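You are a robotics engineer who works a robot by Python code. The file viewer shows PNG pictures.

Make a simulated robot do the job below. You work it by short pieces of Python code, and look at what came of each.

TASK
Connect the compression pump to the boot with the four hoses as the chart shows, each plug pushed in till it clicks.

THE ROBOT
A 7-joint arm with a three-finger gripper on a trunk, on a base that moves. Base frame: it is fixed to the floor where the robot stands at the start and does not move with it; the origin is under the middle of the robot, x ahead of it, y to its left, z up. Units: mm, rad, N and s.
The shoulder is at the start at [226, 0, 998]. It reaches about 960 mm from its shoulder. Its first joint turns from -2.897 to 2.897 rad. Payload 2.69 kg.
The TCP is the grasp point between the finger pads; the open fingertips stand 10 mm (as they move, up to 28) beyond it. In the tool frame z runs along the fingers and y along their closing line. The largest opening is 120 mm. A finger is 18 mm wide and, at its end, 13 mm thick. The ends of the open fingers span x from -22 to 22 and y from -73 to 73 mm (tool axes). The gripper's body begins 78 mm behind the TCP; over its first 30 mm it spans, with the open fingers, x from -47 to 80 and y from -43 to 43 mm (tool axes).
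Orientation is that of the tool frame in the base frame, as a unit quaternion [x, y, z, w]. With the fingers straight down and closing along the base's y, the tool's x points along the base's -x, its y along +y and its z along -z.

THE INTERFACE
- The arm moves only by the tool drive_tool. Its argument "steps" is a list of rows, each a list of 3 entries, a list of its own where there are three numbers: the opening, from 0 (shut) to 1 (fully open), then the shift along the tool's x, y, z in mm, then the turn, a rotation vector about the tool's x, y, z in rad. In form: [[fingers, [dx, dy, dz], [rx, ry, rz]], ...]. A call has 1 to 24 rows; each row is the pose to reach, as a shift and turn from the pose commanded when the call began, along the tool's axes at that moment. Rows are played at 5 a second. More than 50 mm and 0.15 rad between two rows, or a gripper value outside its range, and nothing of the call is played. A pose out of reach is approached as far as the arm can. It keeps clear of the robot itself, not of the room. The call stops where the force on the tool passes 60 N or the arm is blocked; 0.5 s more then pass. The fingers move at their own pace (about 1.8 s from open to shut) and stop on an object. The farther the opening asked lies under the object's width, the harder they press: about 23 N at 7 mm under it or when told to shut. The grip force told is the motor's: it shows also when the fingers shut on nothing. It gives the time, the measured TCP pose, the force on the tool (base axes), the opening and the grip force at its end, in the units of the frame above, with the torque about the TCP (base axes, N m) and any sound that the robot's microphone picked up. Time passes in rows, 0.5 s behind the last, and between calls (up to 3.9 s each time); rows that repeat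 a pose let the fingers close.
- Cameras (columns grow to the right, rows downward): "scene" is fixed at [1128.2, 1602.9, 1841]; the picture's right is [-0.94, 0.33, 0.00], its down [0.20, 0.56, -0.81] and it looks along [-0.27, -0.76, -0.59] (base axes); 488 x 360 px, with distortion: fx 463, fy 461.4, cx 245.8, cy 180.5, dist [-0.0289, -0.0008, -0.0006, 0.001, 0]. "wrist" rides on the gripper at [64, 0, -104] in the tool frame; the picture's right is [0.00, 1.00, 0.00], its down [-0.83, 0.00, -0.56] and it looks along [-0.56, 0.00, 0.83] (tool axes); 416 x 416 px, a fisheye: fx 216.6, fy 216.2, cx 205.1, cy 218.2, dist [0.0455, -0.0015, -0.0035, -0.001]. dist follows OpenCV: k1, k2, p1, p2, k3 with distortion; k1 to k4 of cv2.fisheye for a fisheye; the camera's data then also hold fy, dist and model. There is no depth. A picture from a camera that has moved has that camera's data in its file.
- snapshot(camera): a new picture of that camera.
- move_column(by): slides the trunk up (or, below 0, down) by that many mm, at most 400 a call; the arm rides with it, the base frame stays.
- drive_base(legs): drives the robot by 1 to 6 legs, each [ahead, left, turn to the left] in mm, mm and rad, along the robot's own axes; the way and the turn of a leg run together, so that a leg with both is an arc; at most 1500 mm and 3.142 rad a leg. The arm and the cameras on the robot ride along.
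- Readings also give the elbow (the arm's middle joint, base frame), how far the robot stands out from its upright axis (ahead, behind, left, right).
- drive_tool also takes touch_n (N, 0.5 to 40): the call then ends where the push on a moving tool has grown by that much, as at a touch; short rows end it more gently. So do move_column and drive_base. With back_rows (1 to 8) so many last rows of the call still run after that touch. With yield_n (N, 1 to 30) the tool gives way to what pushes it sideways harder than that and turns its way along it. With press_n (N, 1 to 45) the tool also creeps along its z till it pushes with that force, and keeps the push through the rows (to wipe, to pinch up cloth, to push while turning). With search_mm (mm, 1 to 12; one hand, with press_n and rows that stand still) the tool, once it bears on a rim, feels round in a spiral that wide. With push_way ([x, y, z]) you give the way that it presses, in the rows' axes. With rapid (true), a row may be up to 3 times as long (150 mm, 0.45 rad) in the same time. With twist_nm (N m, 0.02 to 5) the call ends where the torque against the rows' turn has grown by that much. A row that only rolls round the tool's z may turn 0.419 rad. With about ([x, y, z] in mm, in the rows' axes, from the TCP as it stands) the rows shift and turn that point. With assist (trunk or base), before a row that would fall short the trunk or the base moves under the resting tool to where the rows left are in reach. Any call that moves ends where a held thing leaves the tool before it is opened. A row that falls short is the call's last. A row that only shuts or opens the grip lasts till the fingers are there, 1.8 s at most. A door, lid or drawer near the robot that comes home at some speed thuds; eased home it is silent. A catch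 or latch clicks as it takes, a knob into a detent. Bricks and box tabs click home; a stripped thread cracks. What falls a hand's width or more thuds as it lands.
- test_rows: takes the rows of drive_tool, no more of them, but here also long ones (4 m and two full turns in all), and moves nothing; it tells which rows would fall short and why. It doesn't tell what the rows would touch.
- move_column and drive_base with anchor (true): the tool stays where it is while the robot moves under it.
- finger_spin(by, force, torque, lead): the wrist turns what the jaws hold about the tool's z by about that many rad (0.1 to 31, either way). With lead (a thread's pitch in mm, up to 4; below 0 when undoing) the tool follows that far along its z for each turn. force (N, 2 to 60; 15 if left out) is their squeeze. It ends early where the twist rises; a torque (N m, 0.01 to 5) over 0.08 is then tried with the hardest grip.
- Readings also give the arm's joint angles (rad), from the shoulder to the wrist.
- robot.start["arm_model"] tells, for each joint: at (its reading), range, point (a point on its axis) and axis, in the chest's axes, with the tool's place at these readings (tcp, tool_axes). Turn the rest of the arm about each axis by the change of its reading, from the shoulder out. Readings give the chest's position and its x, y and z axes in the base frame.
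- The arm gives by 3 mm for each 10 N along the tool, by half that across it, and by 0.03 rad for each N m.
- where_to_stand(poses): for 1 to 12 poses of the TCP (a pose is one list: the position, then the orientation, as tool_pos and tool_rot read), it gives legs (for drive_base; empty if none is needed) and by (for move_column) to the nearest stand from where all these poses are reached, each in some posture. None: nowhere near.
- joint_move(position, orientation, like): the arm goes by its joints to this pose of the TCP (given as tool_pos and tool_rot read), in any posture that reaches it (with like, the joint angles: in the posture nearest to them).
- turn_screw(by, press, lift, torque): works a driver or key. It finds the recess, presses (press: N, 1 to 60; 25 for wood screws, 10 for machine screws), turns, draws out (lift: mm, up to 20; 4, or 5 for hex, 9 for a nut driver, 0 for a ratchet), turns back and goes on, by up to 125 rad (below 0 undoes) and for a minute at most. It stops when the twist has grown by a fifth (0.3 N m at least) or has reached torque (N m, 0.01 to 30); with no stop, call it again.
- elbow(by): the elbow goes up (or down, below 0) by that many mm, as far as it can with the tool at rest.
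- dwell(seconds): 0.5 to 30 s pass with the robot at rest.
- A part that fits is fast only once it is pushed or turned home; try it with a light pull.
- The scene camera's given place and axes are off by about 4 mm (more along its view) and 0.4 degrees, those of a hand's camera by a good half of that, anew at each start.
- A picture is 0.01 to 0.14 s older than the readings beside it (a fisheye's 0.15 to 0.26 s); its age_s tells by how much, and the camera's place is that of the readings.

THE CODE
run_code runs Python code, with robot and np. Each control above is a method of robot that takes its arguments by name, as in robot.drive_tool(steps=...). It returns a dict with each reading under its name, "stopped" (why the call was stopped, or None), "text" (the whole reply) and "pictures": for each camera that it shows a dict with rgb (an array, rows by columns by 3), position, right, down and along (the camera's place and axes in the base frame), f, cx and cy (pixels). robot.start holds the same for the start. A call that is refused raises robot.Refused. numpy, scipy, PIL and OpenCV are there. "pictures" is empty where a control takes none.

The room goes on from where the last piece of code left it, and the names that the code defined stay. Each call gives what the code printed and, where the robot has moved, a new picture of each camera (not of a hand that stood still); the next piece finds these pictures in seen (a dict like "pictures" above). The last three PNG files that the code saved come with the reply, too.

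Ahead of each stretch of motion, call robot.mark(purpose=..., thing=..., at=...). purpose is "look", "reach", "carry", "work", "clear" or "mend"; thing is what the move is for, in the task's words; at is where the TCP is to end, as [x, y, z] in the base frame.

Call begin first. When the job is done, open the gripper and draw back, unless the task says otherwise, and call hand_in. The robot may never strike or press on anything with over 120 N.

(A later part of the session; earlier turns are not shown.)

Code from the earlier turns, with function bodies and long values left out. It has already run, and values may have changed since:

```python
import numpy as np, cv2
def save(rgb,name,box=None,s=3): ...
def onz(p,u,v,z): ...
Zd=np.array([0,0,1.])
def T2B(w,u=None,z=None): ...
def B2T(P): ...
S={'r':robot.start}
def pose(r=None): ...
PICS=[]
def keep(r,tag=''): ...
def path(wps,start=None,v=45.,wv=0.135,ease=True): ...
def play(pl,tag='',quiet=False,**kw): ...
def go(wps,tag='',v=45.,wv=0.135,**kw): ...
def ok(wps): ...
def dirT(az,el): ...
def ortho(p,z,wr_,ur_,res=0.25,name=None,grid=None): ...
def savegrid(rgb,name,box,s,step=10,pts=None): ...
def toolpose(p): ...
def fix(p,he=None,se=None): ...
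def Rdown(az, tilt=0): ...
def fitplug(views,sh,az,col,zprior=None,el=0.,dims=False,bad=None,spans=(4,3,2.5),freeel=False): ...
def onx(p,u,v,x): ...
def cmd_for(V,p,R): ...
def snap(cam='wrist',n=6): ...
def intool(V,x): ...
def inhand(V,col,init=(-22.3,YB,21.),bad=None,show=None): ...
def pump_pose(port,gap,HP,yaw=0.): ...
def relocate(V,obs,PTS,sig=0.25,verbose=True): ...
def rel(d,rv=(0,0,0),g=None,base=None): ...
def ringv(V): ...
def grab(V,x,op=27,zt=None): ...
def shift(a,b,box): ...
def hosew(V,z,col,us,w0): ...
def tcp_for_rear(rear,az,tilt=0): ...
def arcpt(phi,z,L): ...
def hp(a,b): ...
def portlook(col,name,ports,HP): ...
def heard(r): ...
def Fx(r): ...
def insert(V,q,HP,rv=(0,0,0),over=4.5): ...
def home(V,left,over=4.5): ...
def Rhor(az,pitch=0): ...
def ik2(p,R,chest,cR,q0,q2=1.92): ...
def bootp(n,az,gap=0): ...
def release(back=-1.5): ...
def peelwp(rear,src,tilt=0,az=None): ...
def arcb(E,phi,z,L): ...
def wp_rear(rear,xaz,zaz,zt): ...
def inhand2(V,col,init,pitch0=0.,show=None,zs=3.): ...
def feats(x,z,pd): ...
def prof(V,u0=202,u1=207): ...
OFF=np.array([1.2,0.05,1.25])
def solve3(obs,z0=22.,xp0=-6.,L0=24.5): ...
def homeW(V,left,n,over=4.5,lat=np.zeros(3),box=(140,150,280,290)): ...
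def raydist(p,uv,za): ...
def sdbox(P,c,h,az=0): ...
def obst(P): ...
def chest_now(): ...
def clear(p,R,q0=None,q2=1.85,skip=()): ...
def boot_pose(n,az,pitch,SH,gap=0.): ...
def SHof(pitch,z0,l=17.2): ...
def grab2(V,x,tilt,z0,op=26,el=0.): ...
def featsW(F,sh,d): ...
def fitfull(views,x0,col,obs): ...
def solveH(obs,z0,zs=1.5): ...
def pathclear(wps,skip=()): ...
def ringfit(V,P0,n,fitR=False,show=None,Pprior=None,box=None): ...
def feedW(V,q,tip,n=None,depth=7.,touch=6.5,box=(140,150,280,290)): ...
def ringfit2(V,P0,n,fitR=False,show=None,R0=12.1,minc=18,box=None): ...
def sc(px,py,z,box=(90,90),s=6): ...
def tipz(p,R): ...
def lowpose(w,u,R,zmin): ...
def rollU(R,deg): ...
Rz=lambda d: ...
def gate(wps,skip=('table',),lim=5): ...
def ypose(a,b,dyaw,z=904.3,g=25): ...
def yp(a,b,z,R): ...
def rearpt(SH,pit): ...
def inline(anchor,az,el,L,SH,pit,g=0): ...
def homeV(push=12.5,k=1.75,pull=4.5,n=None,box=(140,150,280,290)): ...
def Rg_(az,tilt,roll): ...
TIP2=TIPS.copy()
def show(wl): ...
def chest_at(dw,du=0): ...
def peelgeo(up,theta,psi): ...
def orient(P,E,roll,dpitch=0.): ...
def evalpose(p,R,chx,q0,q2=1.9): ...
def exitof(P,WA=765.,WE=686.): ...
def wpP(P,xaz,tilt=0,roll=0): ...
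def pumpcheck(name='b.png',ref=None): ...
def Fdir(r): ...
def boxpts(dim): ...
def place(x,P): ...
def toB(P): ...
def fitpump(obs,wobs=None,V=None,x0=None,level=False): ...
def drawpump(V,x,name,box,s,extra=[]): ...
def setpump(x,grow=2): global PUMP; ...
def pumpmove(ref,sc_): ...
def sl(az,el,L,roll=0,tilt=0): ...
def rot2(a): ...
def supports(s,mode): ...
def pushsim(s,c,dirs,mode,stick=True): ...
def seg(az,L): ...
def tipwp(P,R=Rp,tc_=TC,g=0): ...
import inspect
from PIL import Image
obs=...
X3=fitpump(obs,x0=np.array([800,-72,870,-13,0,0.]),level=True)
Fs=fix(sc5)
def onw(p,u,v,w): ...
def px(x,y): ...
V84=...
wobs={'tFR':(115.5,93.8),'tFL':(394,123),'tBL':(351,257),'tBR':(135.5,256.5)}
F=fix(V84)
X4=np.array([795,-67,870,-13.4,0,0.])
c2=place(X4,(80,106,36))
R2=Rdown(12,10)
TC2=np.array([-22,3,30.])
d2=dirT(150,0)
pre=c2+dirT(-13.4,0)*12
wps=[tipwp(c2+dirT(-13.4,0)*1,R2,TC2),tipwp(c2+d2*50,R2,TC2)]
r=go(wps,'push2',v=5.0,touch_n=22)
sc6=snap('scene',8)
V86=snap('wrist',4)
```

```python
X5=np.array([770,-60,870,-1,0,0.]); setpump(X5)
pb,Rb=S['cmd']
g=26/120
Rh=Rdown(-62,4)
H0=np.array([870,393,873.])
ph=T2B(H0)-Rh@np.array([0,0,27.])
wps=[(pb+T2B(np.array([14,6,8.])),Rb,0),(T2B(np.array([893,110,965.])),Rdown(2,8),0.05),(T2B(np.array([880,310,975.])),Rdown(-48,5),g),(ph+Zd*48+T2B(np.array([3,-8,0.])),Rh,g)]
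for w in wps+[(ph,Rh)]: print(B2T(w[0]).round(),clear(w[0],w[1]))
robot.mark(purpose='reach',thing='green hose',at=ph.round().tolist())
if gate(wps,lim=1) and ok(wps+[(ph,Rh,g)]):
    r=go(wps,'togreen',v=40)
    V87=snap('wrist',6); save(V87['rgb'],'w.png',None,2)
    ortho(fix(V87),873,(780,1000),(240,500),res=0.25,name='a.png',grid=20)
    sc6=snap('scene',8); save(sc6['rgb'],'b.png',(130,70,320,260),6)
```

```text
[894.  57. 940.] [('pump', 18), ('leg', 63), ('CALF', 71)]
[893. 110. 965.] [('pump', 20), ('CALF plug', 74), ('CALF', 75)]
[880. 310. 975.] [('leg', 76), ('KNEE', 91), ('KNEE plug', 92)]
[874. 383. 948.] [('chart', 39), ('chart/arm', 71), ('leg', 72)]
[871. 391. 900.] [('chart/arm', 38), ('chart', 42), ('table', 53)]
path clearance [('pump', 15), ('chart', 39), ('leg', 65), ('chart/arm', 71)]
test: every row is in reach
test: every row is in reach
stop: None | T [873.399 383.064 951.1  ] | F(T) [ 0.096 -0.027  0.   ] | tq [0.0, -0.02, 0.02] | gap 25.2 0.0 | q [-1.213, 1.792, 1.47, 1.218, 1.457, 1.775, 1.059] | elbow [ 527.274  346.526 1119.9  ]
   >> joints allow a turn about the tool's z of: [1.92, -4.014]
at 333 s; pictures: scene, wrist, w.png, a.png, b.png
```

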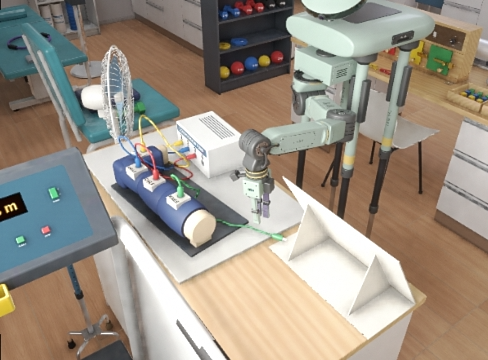

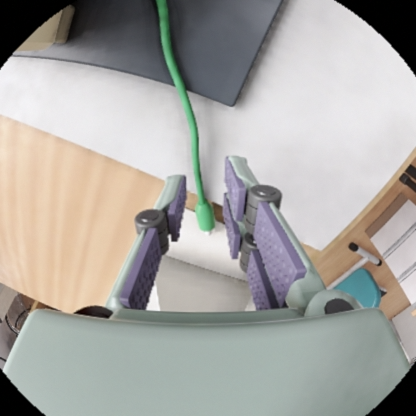

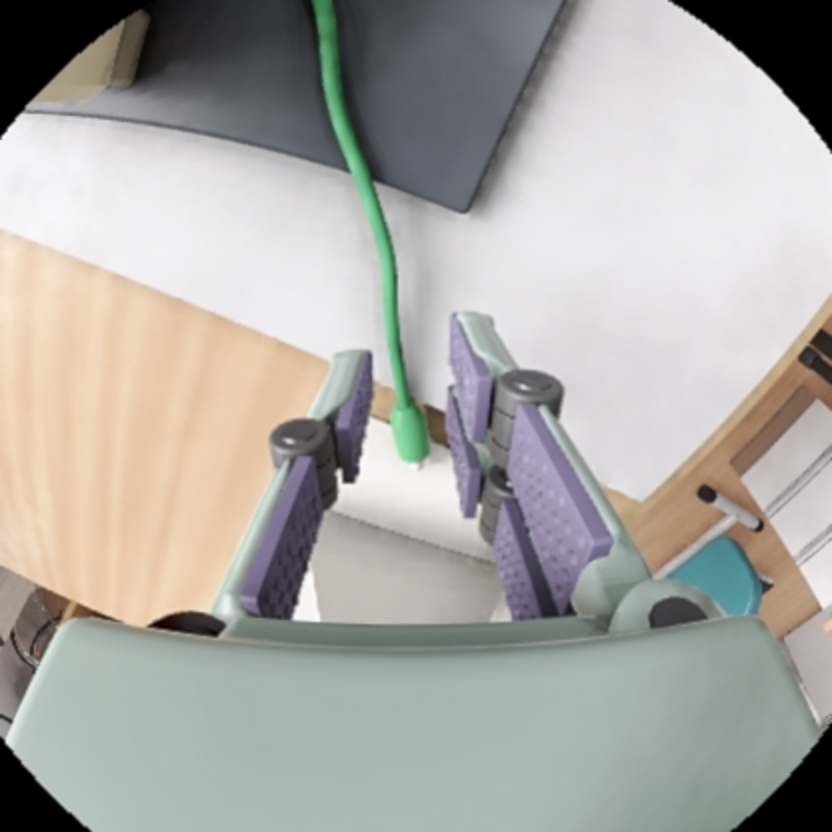

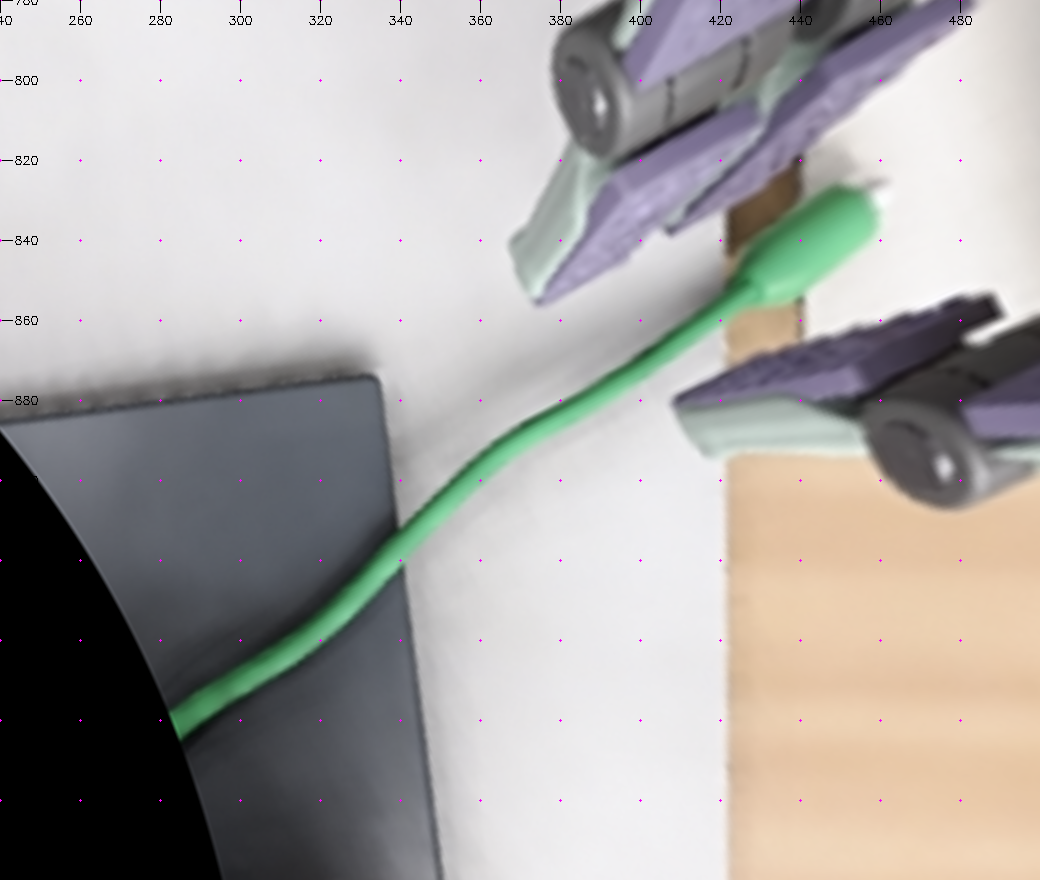

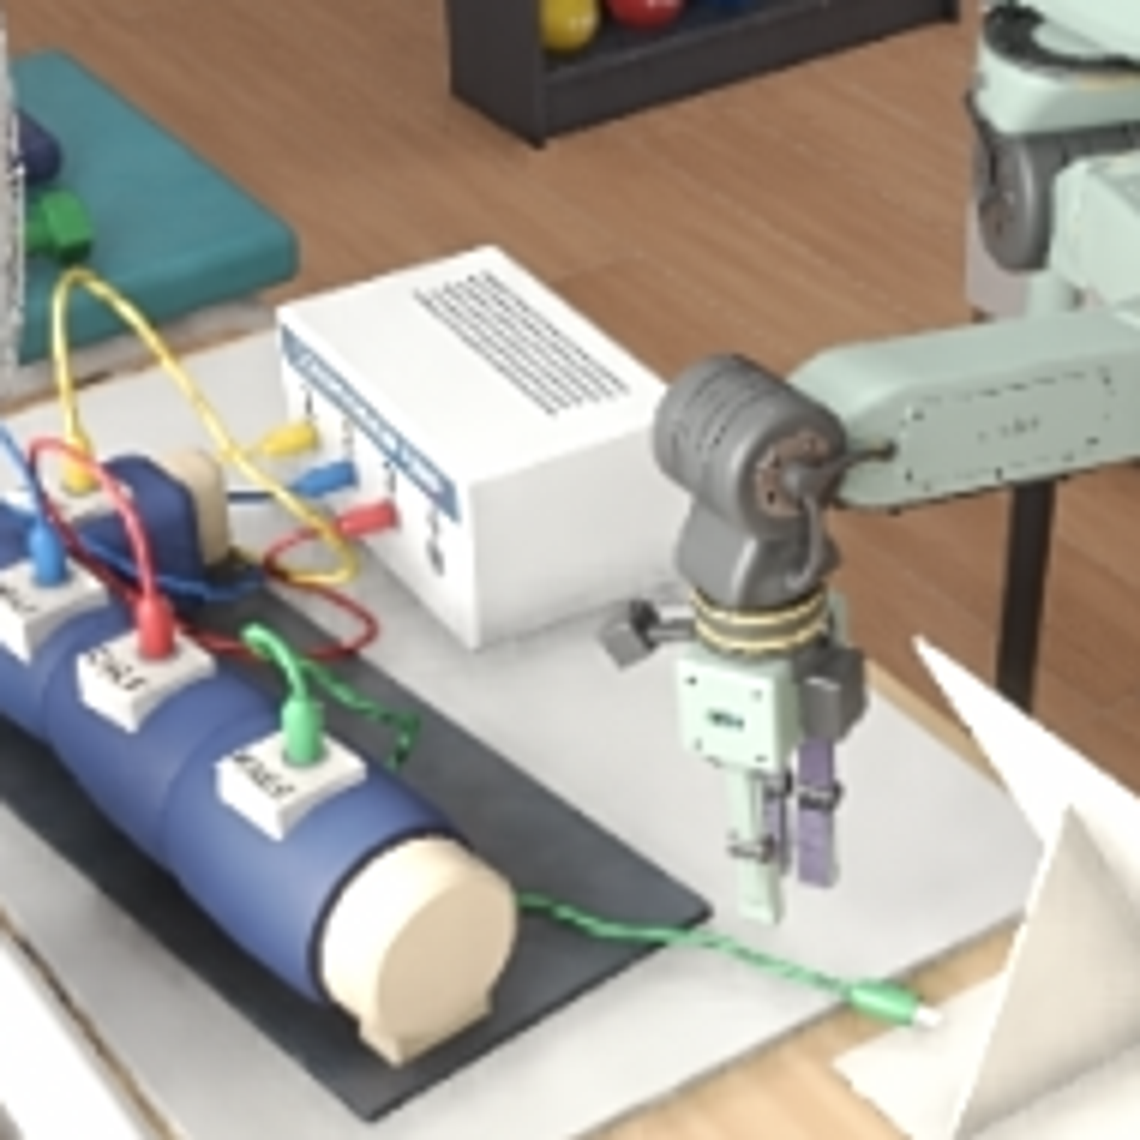

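```python
V87['cmd']=S['cmd']
print(B2T(toolpose(V87)[0]),B2T(S['cmd'][0]),B2T(pose()[0]))
Rh=Rdown(-59,3)
H0=np.array([873.5,395.5,874.])
ph=T2B(H0)-Rh@np.array([0,0,28.3]); print(B2T(ph),clear(ph,Rh), 'lowest',((TIP2@Rh.T)+ph)[:,2].min())
pc,Rc=cmd_for(V87,ph,Rh); print(B2T(pc))
g=22/120
r=go([(pc+Zd*10,Rc,g)],'down',v=25)
r=play([(pc+Zd*z,Rc,g) for z in (6,3,1,0,0)],'down2',touch_n=3)
V88=snap('wrist',4); save(V88['rgb'],'w.png',(100,90,320,310),5)
print(B2T(toolpose(V88)[0]))
```

```text
[873.165 383.782 951.924] [873.884 383.337 947.934] [873.399 383.064 951.1  ]
[874.263 394.23  902.261] [('chart/arm', 35), ('chart', 39), ('table', 56)] lowest 871.1509387535724
[874.982 393.785 898.272]
stop: None | T [875.398 391.228 910.4  ] | F(T) [ 0.069 -0.123 -0.1  ] | tq [0.04, -0.0, 0.03] | gap 22.5 0.1 | q [-1.225, 1.737, 1.503, 1.222, 1.482, 1.721, 1.038] | elbow [ 522.962  351.488 1097.8  ]
   >> joints allow a turn about the tool's z of: [1.92, -4.014]
stop: None | T [874.859 392.628 901.   ] | F(T) [-0.372  0.521  1.5  ] | tq [-0.06, 0.05, -0.05] | gap 22.5 0.0 | q [-1.229, 1.724, 1.51, 1.23, 1.491, 1.709, 1.033] | elbow [ 526.322  353.447 1091.2  ]
   >> joints allow a turn about the tool's z of: [1.92, -4.014]
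[874.456 393.314 900.279]
at 335 s; pictures: scene, wrist, w.png
```

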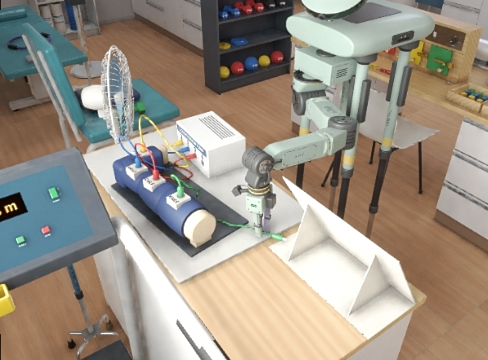

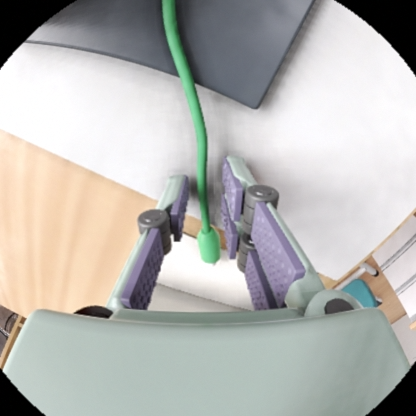

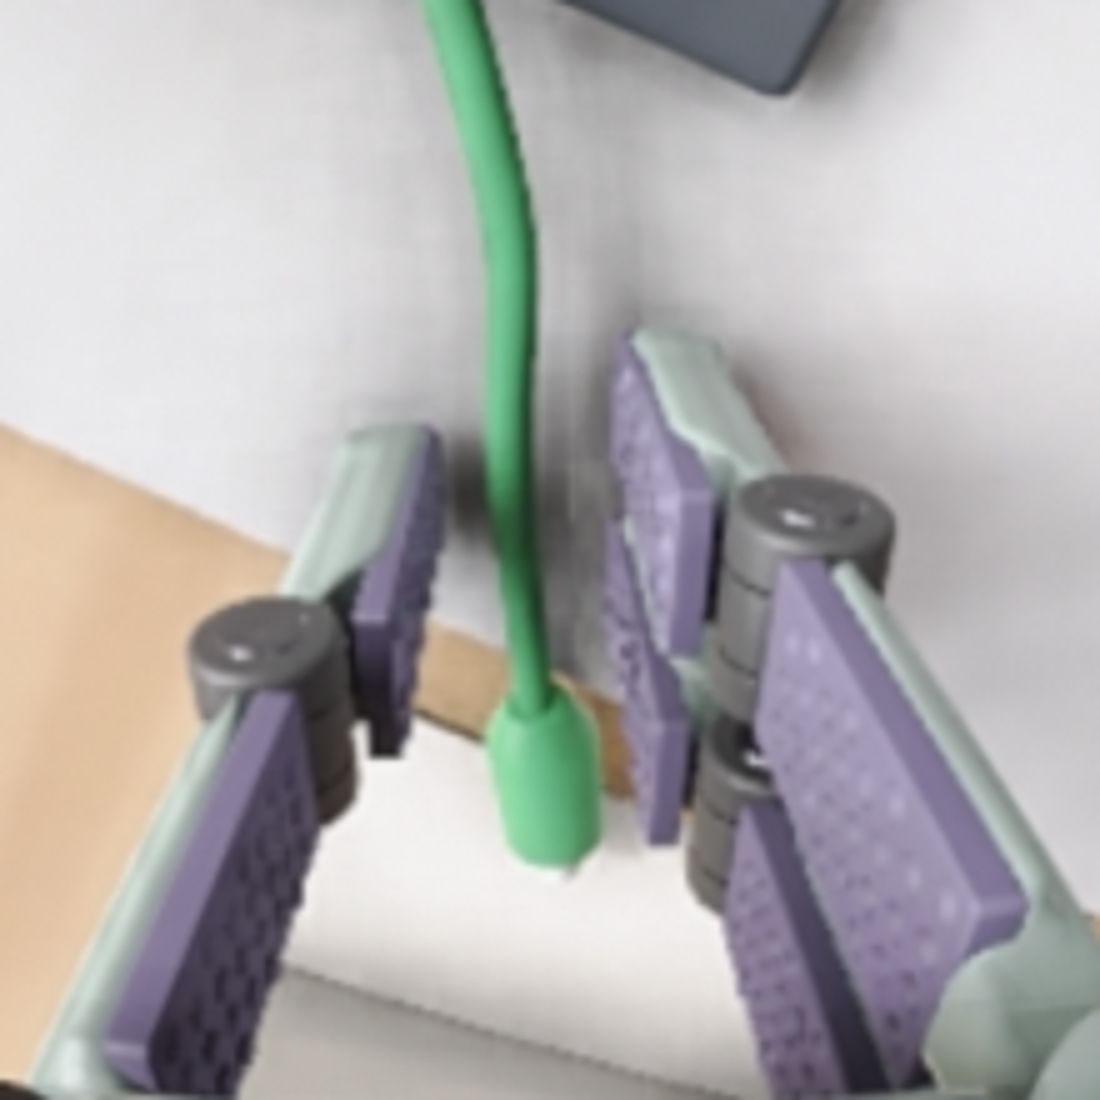

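```python
pc,Rc=S['cmd']
gq=1.0/120
r=play([(pc+Zd*1.2,Rc,gq)]*4,'pinch')
V89=snap('wrist',4); save(V89['rgb'],'w.png',(100,90,320,310),5)
```

```text
stop: None | T [874.735 392.559 900.9  ] | F(T) [-0.287 -0.646  0.   ] | tq [-0.03, -0.0, 0.01] | gap 5.1 22.4 | q [-1.229, 1.724, 1.51, 1.232, 1.489, 1.709, 1.033] | elbow [ 526.322  353.447 1091.2  ]
   >> mean force: [-0.24, 0.06, 0.03]
   >> joints allow a turn about the tool's z of: [1.92, -4.014]
at 336 s; pictures: scene, wrist, w.png
```

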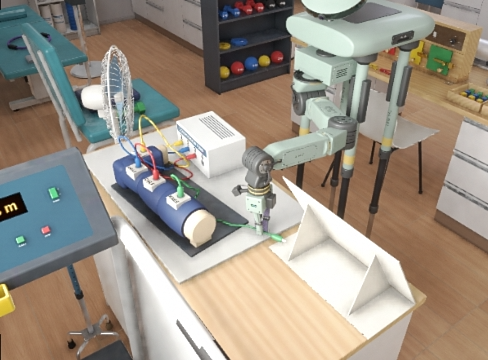

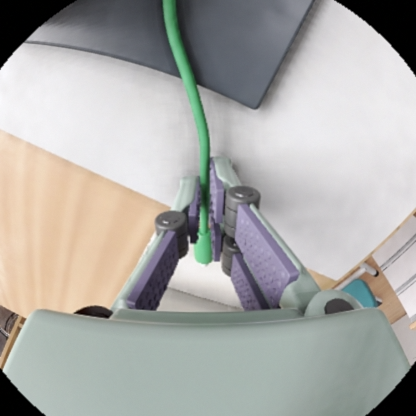

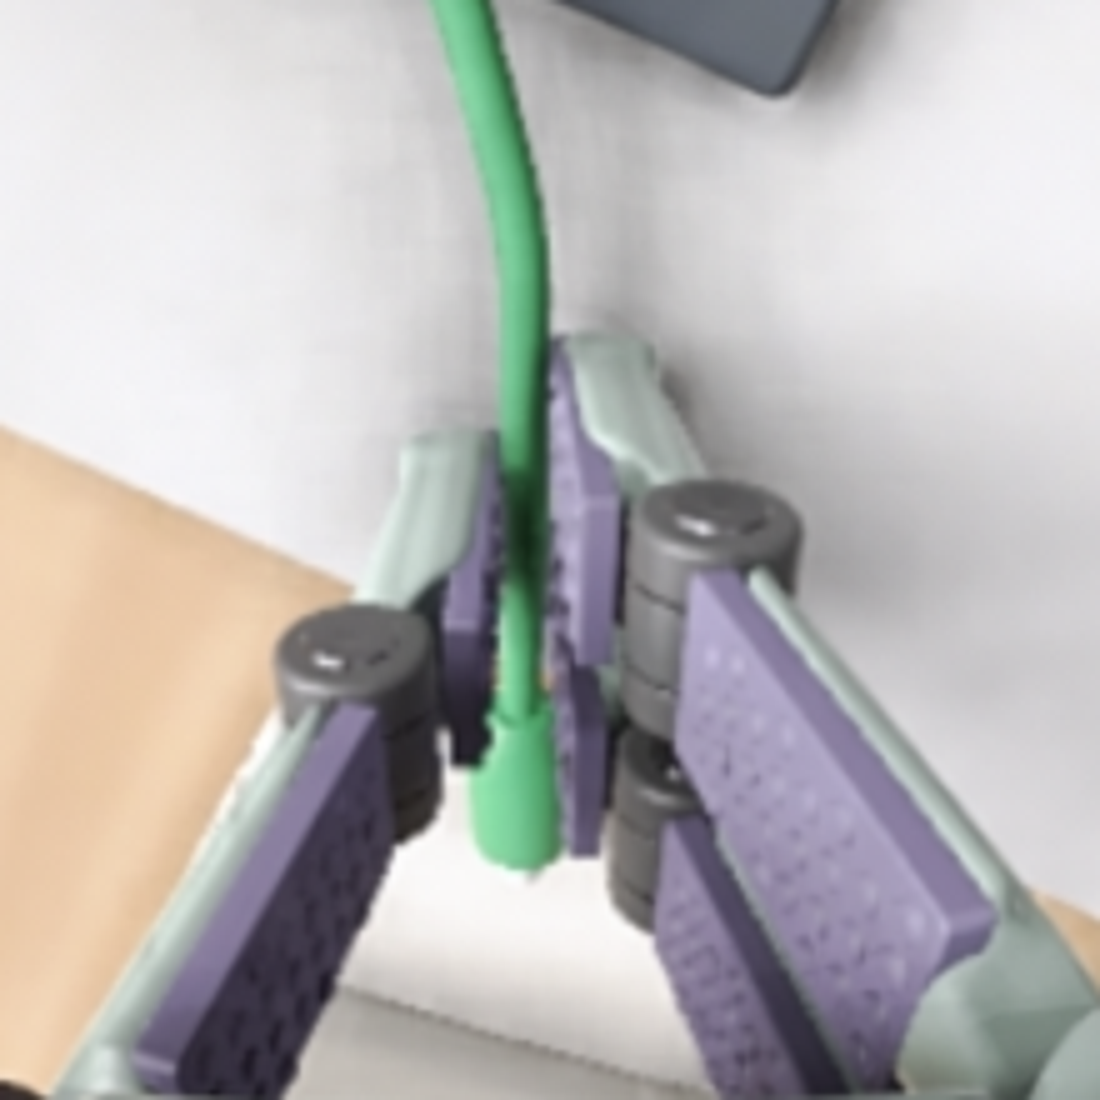

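```python
pc,Rc=S['cmd']
dR=Rc@Rh.T
def Rc_(az,t): return dR@Rdown(az,t)
z0=pc[2]
end=T2B(np.array([820,325,z0+5]))
wps=[(pc+Zd*20+T2B(np.array([1,-3,0.])),Rc,gq),(T2B(np.array([848,355,z0+26])),Rc_(-46,3),gq),(T2B(np.array([824,329,z0+20])),Rc_(-34,3),gq),(end,Rc_(-32,3),gq)]
robot.mark(purpose='carry',thing='green hose',at=end.round().tolist())
if gate(wps,lim=5):
    r=go(wps,'swing',v=14)
    V90=snap('wrist',4); save(V90['rgb'],'w.png',None,2)
    ortho(fix(V90),875,(720,980),(200,460),res=0.25,name='a.png',grid=20)
```

```text
path clearance [('chart', 39), ('chart/arm', 41), ('leg', 61)]
test: every row is in reach
stop: None | T [820.965 324.84  907.3  ] | F(T) [-0.042  0.22   0.   ] | tq [-0.01, -0.02, 0.01] | gap 5.1 22.9 | q [-1.374, 1.752, 1.48, 1.599, 1.403, 1.705, 0.332] | elbow [ 476.822  367.662 1106.3  ]
   >> joints allow a turn about the tool's z of: [2.618, -3.316]
at 338 s; pictures: scene, wrist, w.png, a.png
```

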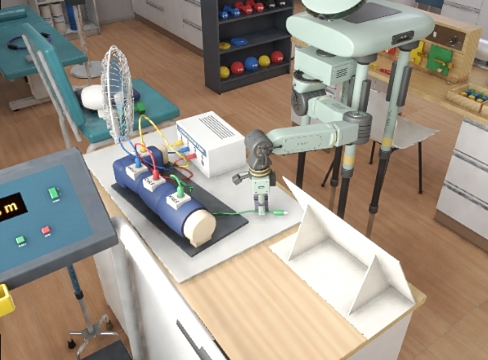

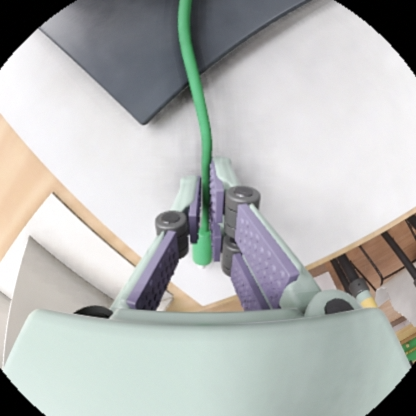

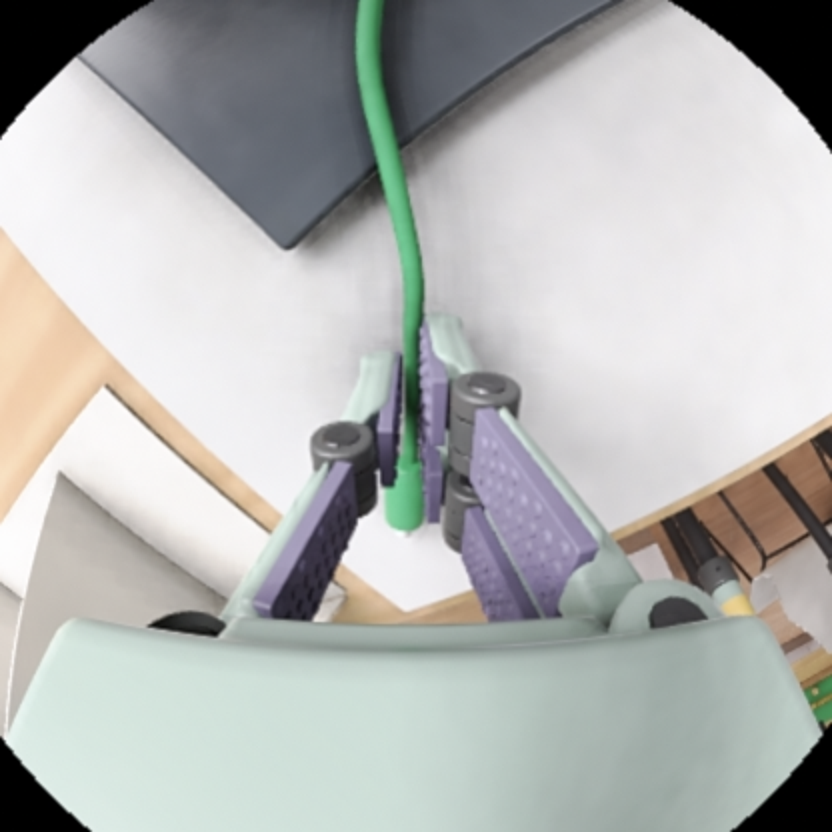

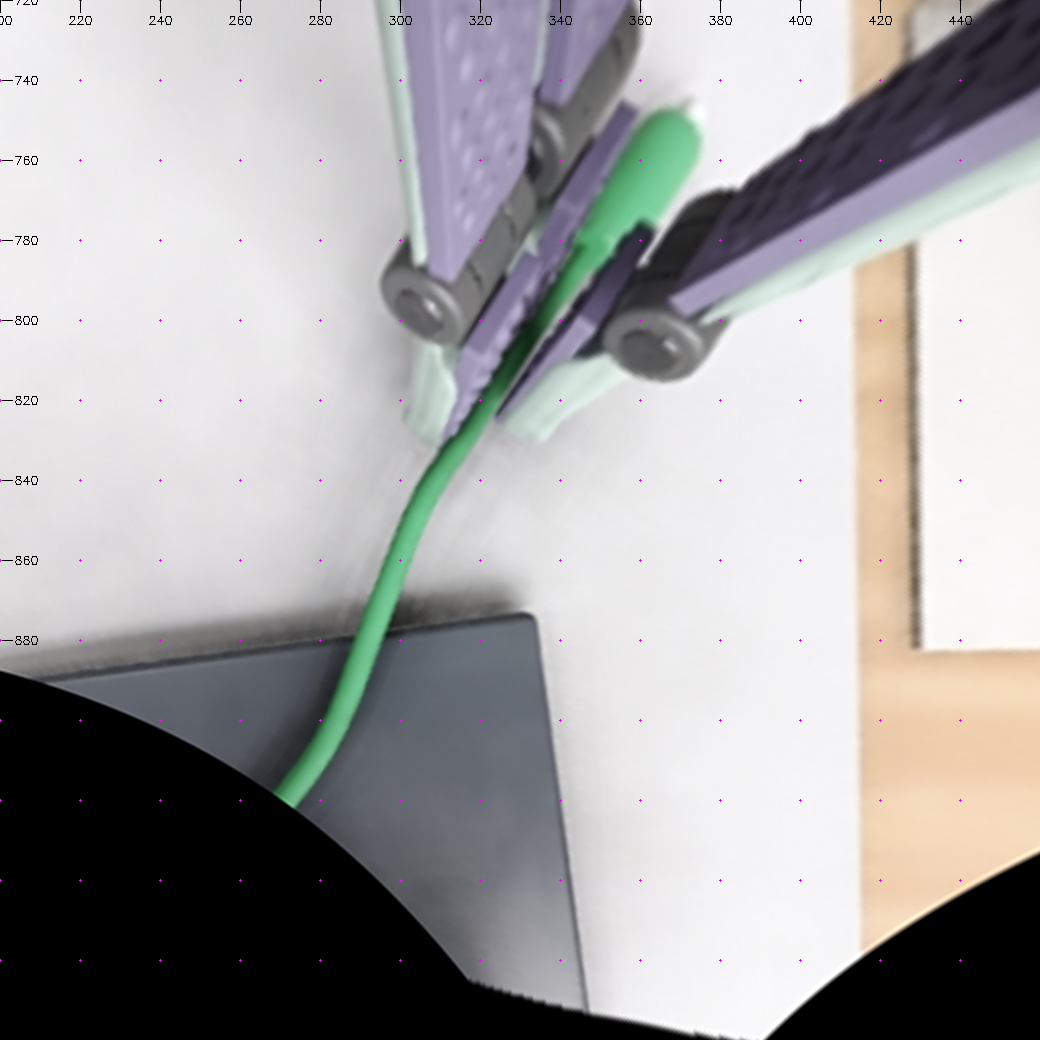

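```python
pc,Rc=S['cmd']
g=27/120
robot.mark(purpose='reach',thing='green plug',at=T2B(np.array([776,353,902.])).round().tolist())
r=play([(pc-Zd*2,Rc,gq),(pc-Zd*3.5,Rc,gq),(pc-Zd*3.5,Rc,g),(pc-Zd*3.5,Rc,g)],'open')
V91=snap('wrist',6); save(V91['rgb'],'w.png',(100,90,320,310),5)
ortho(fix(V91),879,(720,900),(260,440),res=0.2,name='a.png',grid=20)
```

```text
stop: None | T [820.624 324.002 902.1  ] | F(T) [0.247 0.138 0.8  ] | tq [0.02, 0.0, -0.02] | gap 27.1 0.1 | q [-1.375, 1.749, 1.484, 1.6, 1.407, 1.702, 0.33] | elbow [ 475.241  368.317 1102.2  ]
   >> mean force: [0.19, 0.07, -0.15]
   >> joints allow a turn about the tool's z of: [2.618, -3.316]
at 340 s; pictures: scene, wrist, w.png, a.png
```

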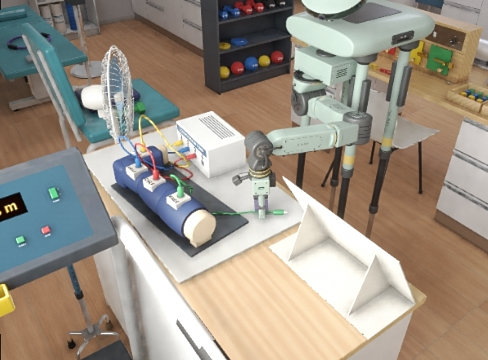

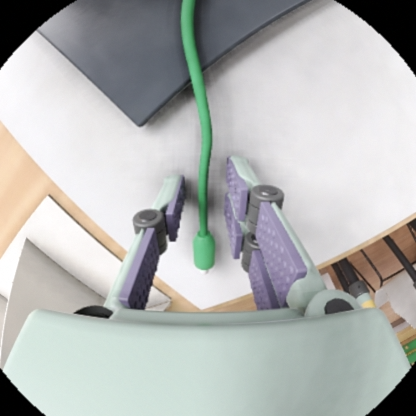

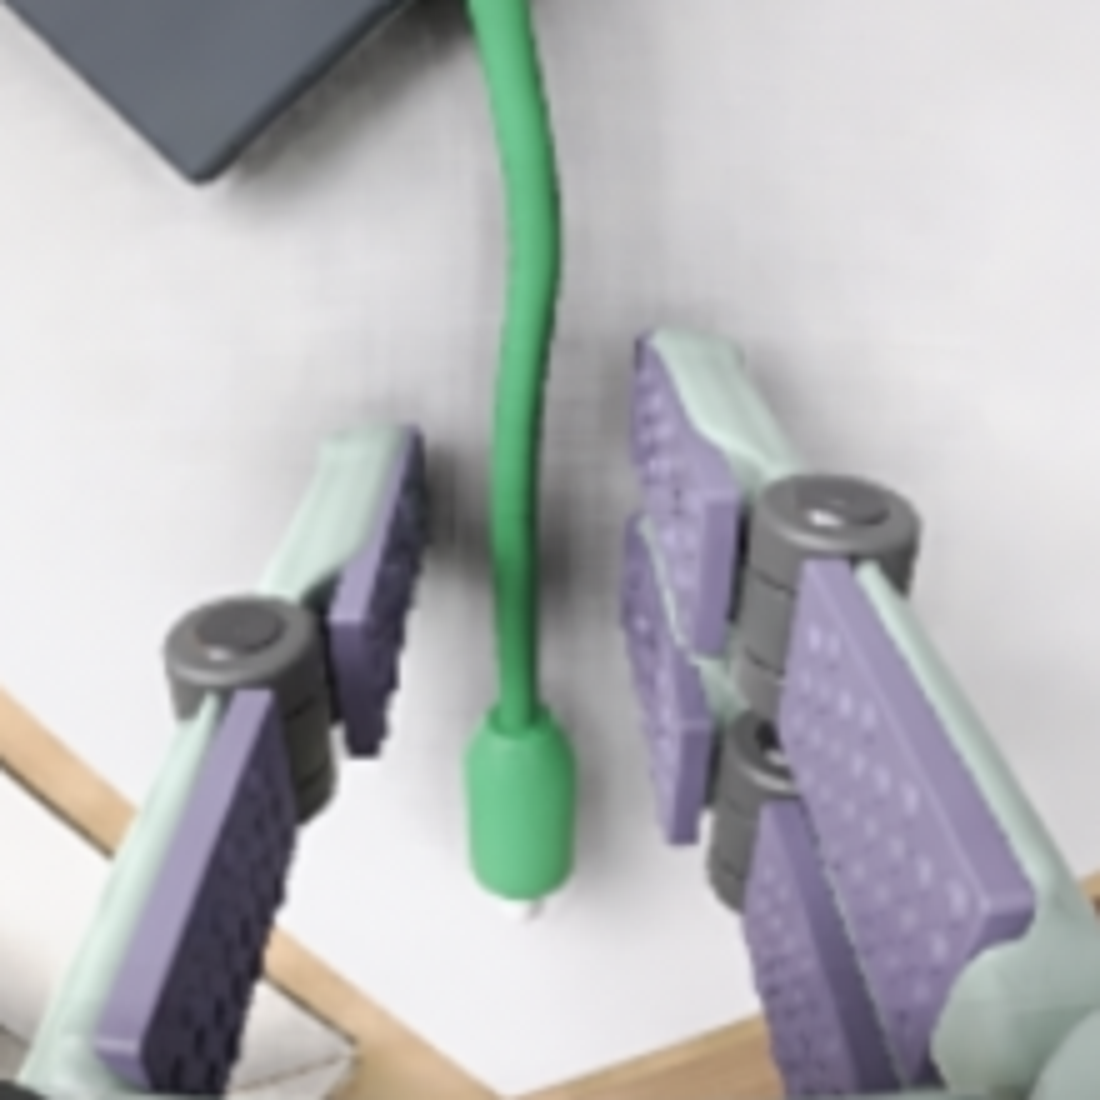

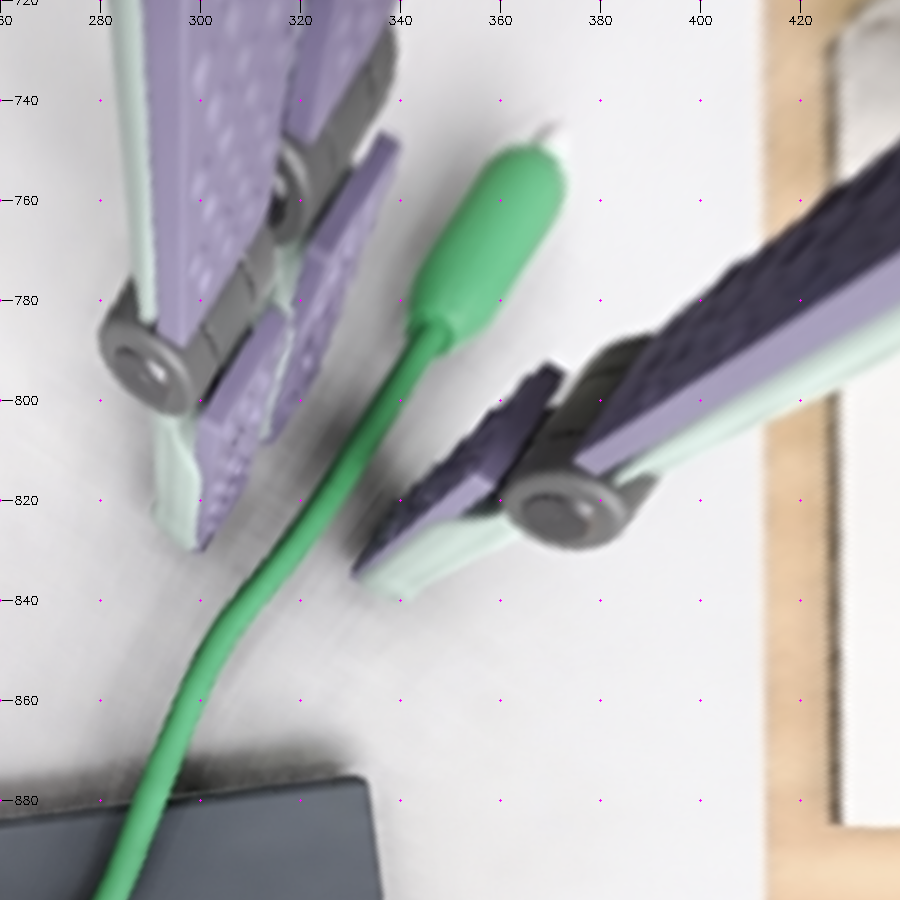

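```python
x,n_,rms=fitplug([fix(V91)],T2B(np.array([757,363,879.1])),148,'grn',zprior=879.1); print(x,n_,rms); xg=x
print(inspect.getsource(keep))
try:
    for i,(tag,rr) in enumerate([(l[0],l[1]) if isinstance(l,(tuple,list)) else (l.get('tag'),l) for l in LOG]):
        if any(k in str(tag) for k in ('feed','home','pull','ins')):
            print(i,tag,rr['time'],B2T(np.array(rr['tool_pos'])).round(1),B2T(np.array(rr['contact_force'])).round(1),str(rr['stopped'])[:30],heard(rr))
except Exception as e: print(e)
```

```text
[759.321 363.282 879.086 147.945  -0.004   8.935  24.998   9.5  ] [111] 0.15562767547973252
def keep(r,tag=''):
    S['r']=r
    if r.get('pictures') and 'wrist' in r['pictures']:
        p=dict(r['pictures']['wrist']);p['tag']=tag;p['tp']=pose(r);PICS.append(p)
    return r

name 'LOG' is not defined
at 340 s; pictures: none, as the robot has not moved
```

```python
V91['cmd']=S['cmd']
Rg4=Rdown(xg[3]-180,3)
shT=np.array([xg[0],xg[1],879.1])
pg=T2B(shT)-Rg4@np.array([-23.8,0.3,23.3]); print(B2T(pg),clear(pg,Rg4),'now',B2T(toolpose(V91)[0]))
pc,Rc=cmd_for(V91,pg,Rg4); p0,R0=S['cmd']
wps=[(p0+(pc-p0)*0.25+Zd*3.5,Rc,g),(p0+(pc-p0)*0.8+Zd*3.5,Rc,g),(pc+Zd*0.3,Rc,g)]
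if gate(wps,lim=5):
    r=go(wps,'slide',v=12)
    V92=snap('wrist',6); save(V92['rgb'],'w.png',(140,150,280,290),8)
    x,n_,rms=fitplug([fix(V92)],T2B(shT),xg[3],'grn',zprior=879.1); t,R=toolpose(V92); print(x,n_,rms,'in tool',R.T@(T2B(x[:3])-t),B2T(t))
```

```text
[780.658 350.275 901.122] [('chart', 42), ('table', 55), ('chart/arm', 70)] now [820.003 324.062 904.14 ]
path clearance [('chart', 41), ('chart/arm', 68), ('leg', 99)]
test: every row is in reach
stop: None | T [780.227 350.918 901.2  ] | F(T) [-0.069  0.123  0.6  ] | tq [0.04, -0.03, -0.02] | gap 27.1 0.1 | q [-1.497, 1.744, 1.471, 1.677, 1.405, 1.698, 0.368] | elbow [ 431.09   380.499 1105.8  ]
   >> joints allow a turn about the tool's z of: [2.618, -3.316]
[757.639 363.047 879.081 148.834  -0.003   8.871  24.997   9.499] [146] 0.1592268093856312 in tool [-24.389   0.363  24.508] [779.578 349.829 902.31 ]
at 341 s; pictures: scene, wrist, w.png
```

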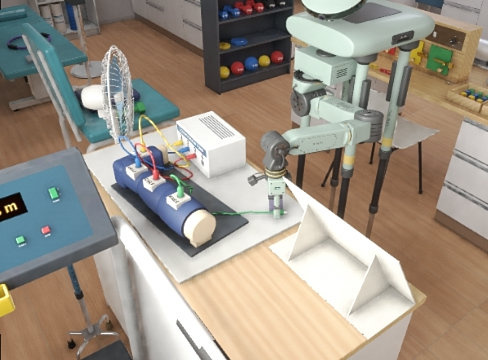

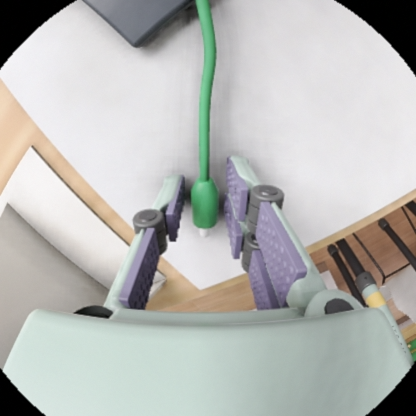

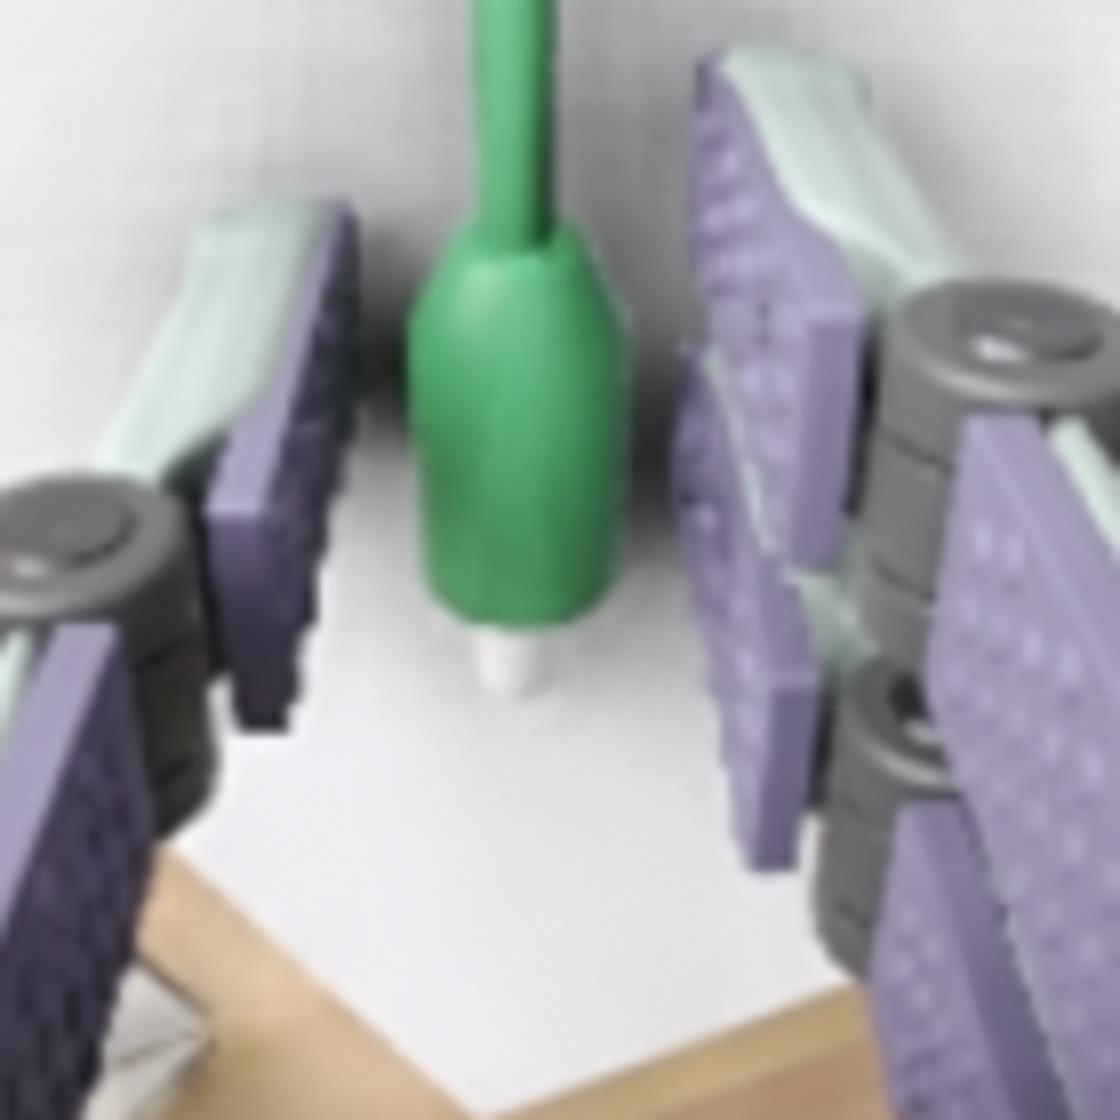

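```python
pc,Rc=S['cmd']
pq=pc+Rc@np.array([-0.6,0,0])-Zd*0.4
r=play([(pq,Rc,0)]*4,'grip')
V93=snap('wrist',6); savegrid(V93['rgb'],'w.png',(175,165,235,250),13,step=5)
x,n_,rms=fitplug([fix(V93)],T2B(shT),xg[3],'grn',zprior=879.1); t,R=toolpose(V93); print(x,n_,rms,'in tool',R.T@(T2B(x[:3])-t),B2T(t), R.T@T2B(dirT(x[3],0)))
print('OFF',OFF, feats(-24,24,3)+OFF)
```

```text
stop: None | T [780.021 350.56  900.7  ] | F(T) [-0.755 -0.098  3.4  ] | tq [-0.05, 0.01, -0.02] | gap 18.0 22.9 | q [-1.497, 1.742, 1.471, 1.677, 1.405, 1.698, 0.368] | elbow [ 431.722  380.528 1101.5  ]
   >> mean force: [-0.13, -0.45, 2.76]
   >> joints allow a turn about the tool's z of: [2.618, -3.316]
[759.769 361.148 879.089 147.967  -0.003   8.988  24.999   9.499] [148] 0.1962128108806127 in tool [-21.501   0.36   23.781] [779.221 349.496 901.756] [-0.999 -0.002  0.05 ]
OFF [1.2  0.05 1.25] [181.036 228.31  238.174]
at 343 s; pictures: scene, wrist, w.png
```

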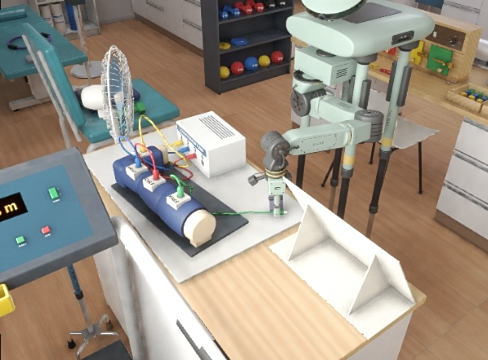

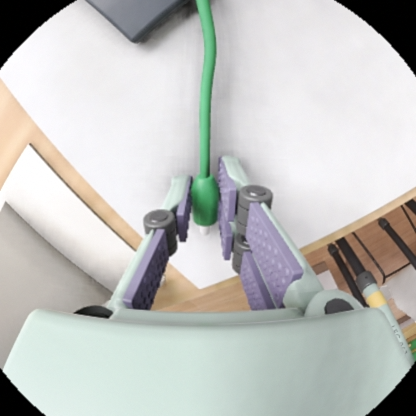

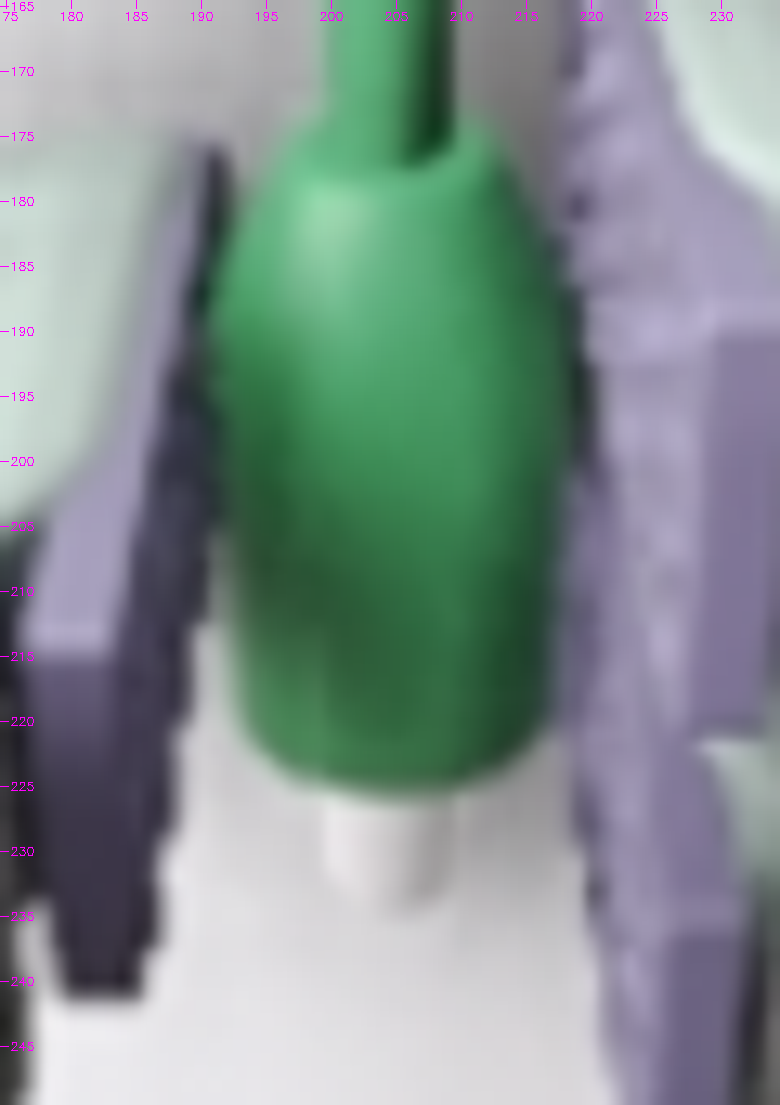

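```python
solveH(np.array([177.8,226.2,235.2]),22.9)
solveH(np.array([181.1,228.6,237.3]),23.5)
print([(i,p['tag']) for i,p in enumerate(PICS) if p['tag'] in ('home','pull','feed')])
ims=[]
for i,p in enumerate(PICS):
    if p['tag']=='home':
        im=np.clip(np.asarray(p['rgb'],float),0,255).astype(np.uint8)[160:270,170:240]
        im=cv2.resize(im,None,fx=5,fy=5,interpolation=cv2.INTER_CUBIC); cv2.putText(im,str(i),(5,20),0,0.7,(255,0,255),2)
        for y in (178,226): cv2.line(im,(0,int((y-160+.5)*5)),(60,int((y-160+.5)*5)),(255,0,255),1)
        ims.append(im)
im=np.clip(np.asarray(V93['rgb'],float),0,255).astype(np.uint8)[160:270,170:240];ims.append(cv2.resize(im,None,fx=5,fy=5,interpolation=cv2.INTER_CUBIC))
while len(ims)%4: ims.append(np.zeros_like(ims[0]))
Image.fromarray(np.vstack([np.hstack(ims[i:i+4]) for i in range(0,len(ims),4)])).save('a.png')
```

```text
shoulder [-20.863  22.973] pitch 4.8 tip [-34.316  24.099] res [ 0.5 -1.2  0.6 -0.8]
shoulder [-23.428  23.719] pitch 4.6 tip [-36.884  24.799] res [ 0.5 -1.3  0.7 -0.8]
[]
at 343 s; pictures: a.png
```

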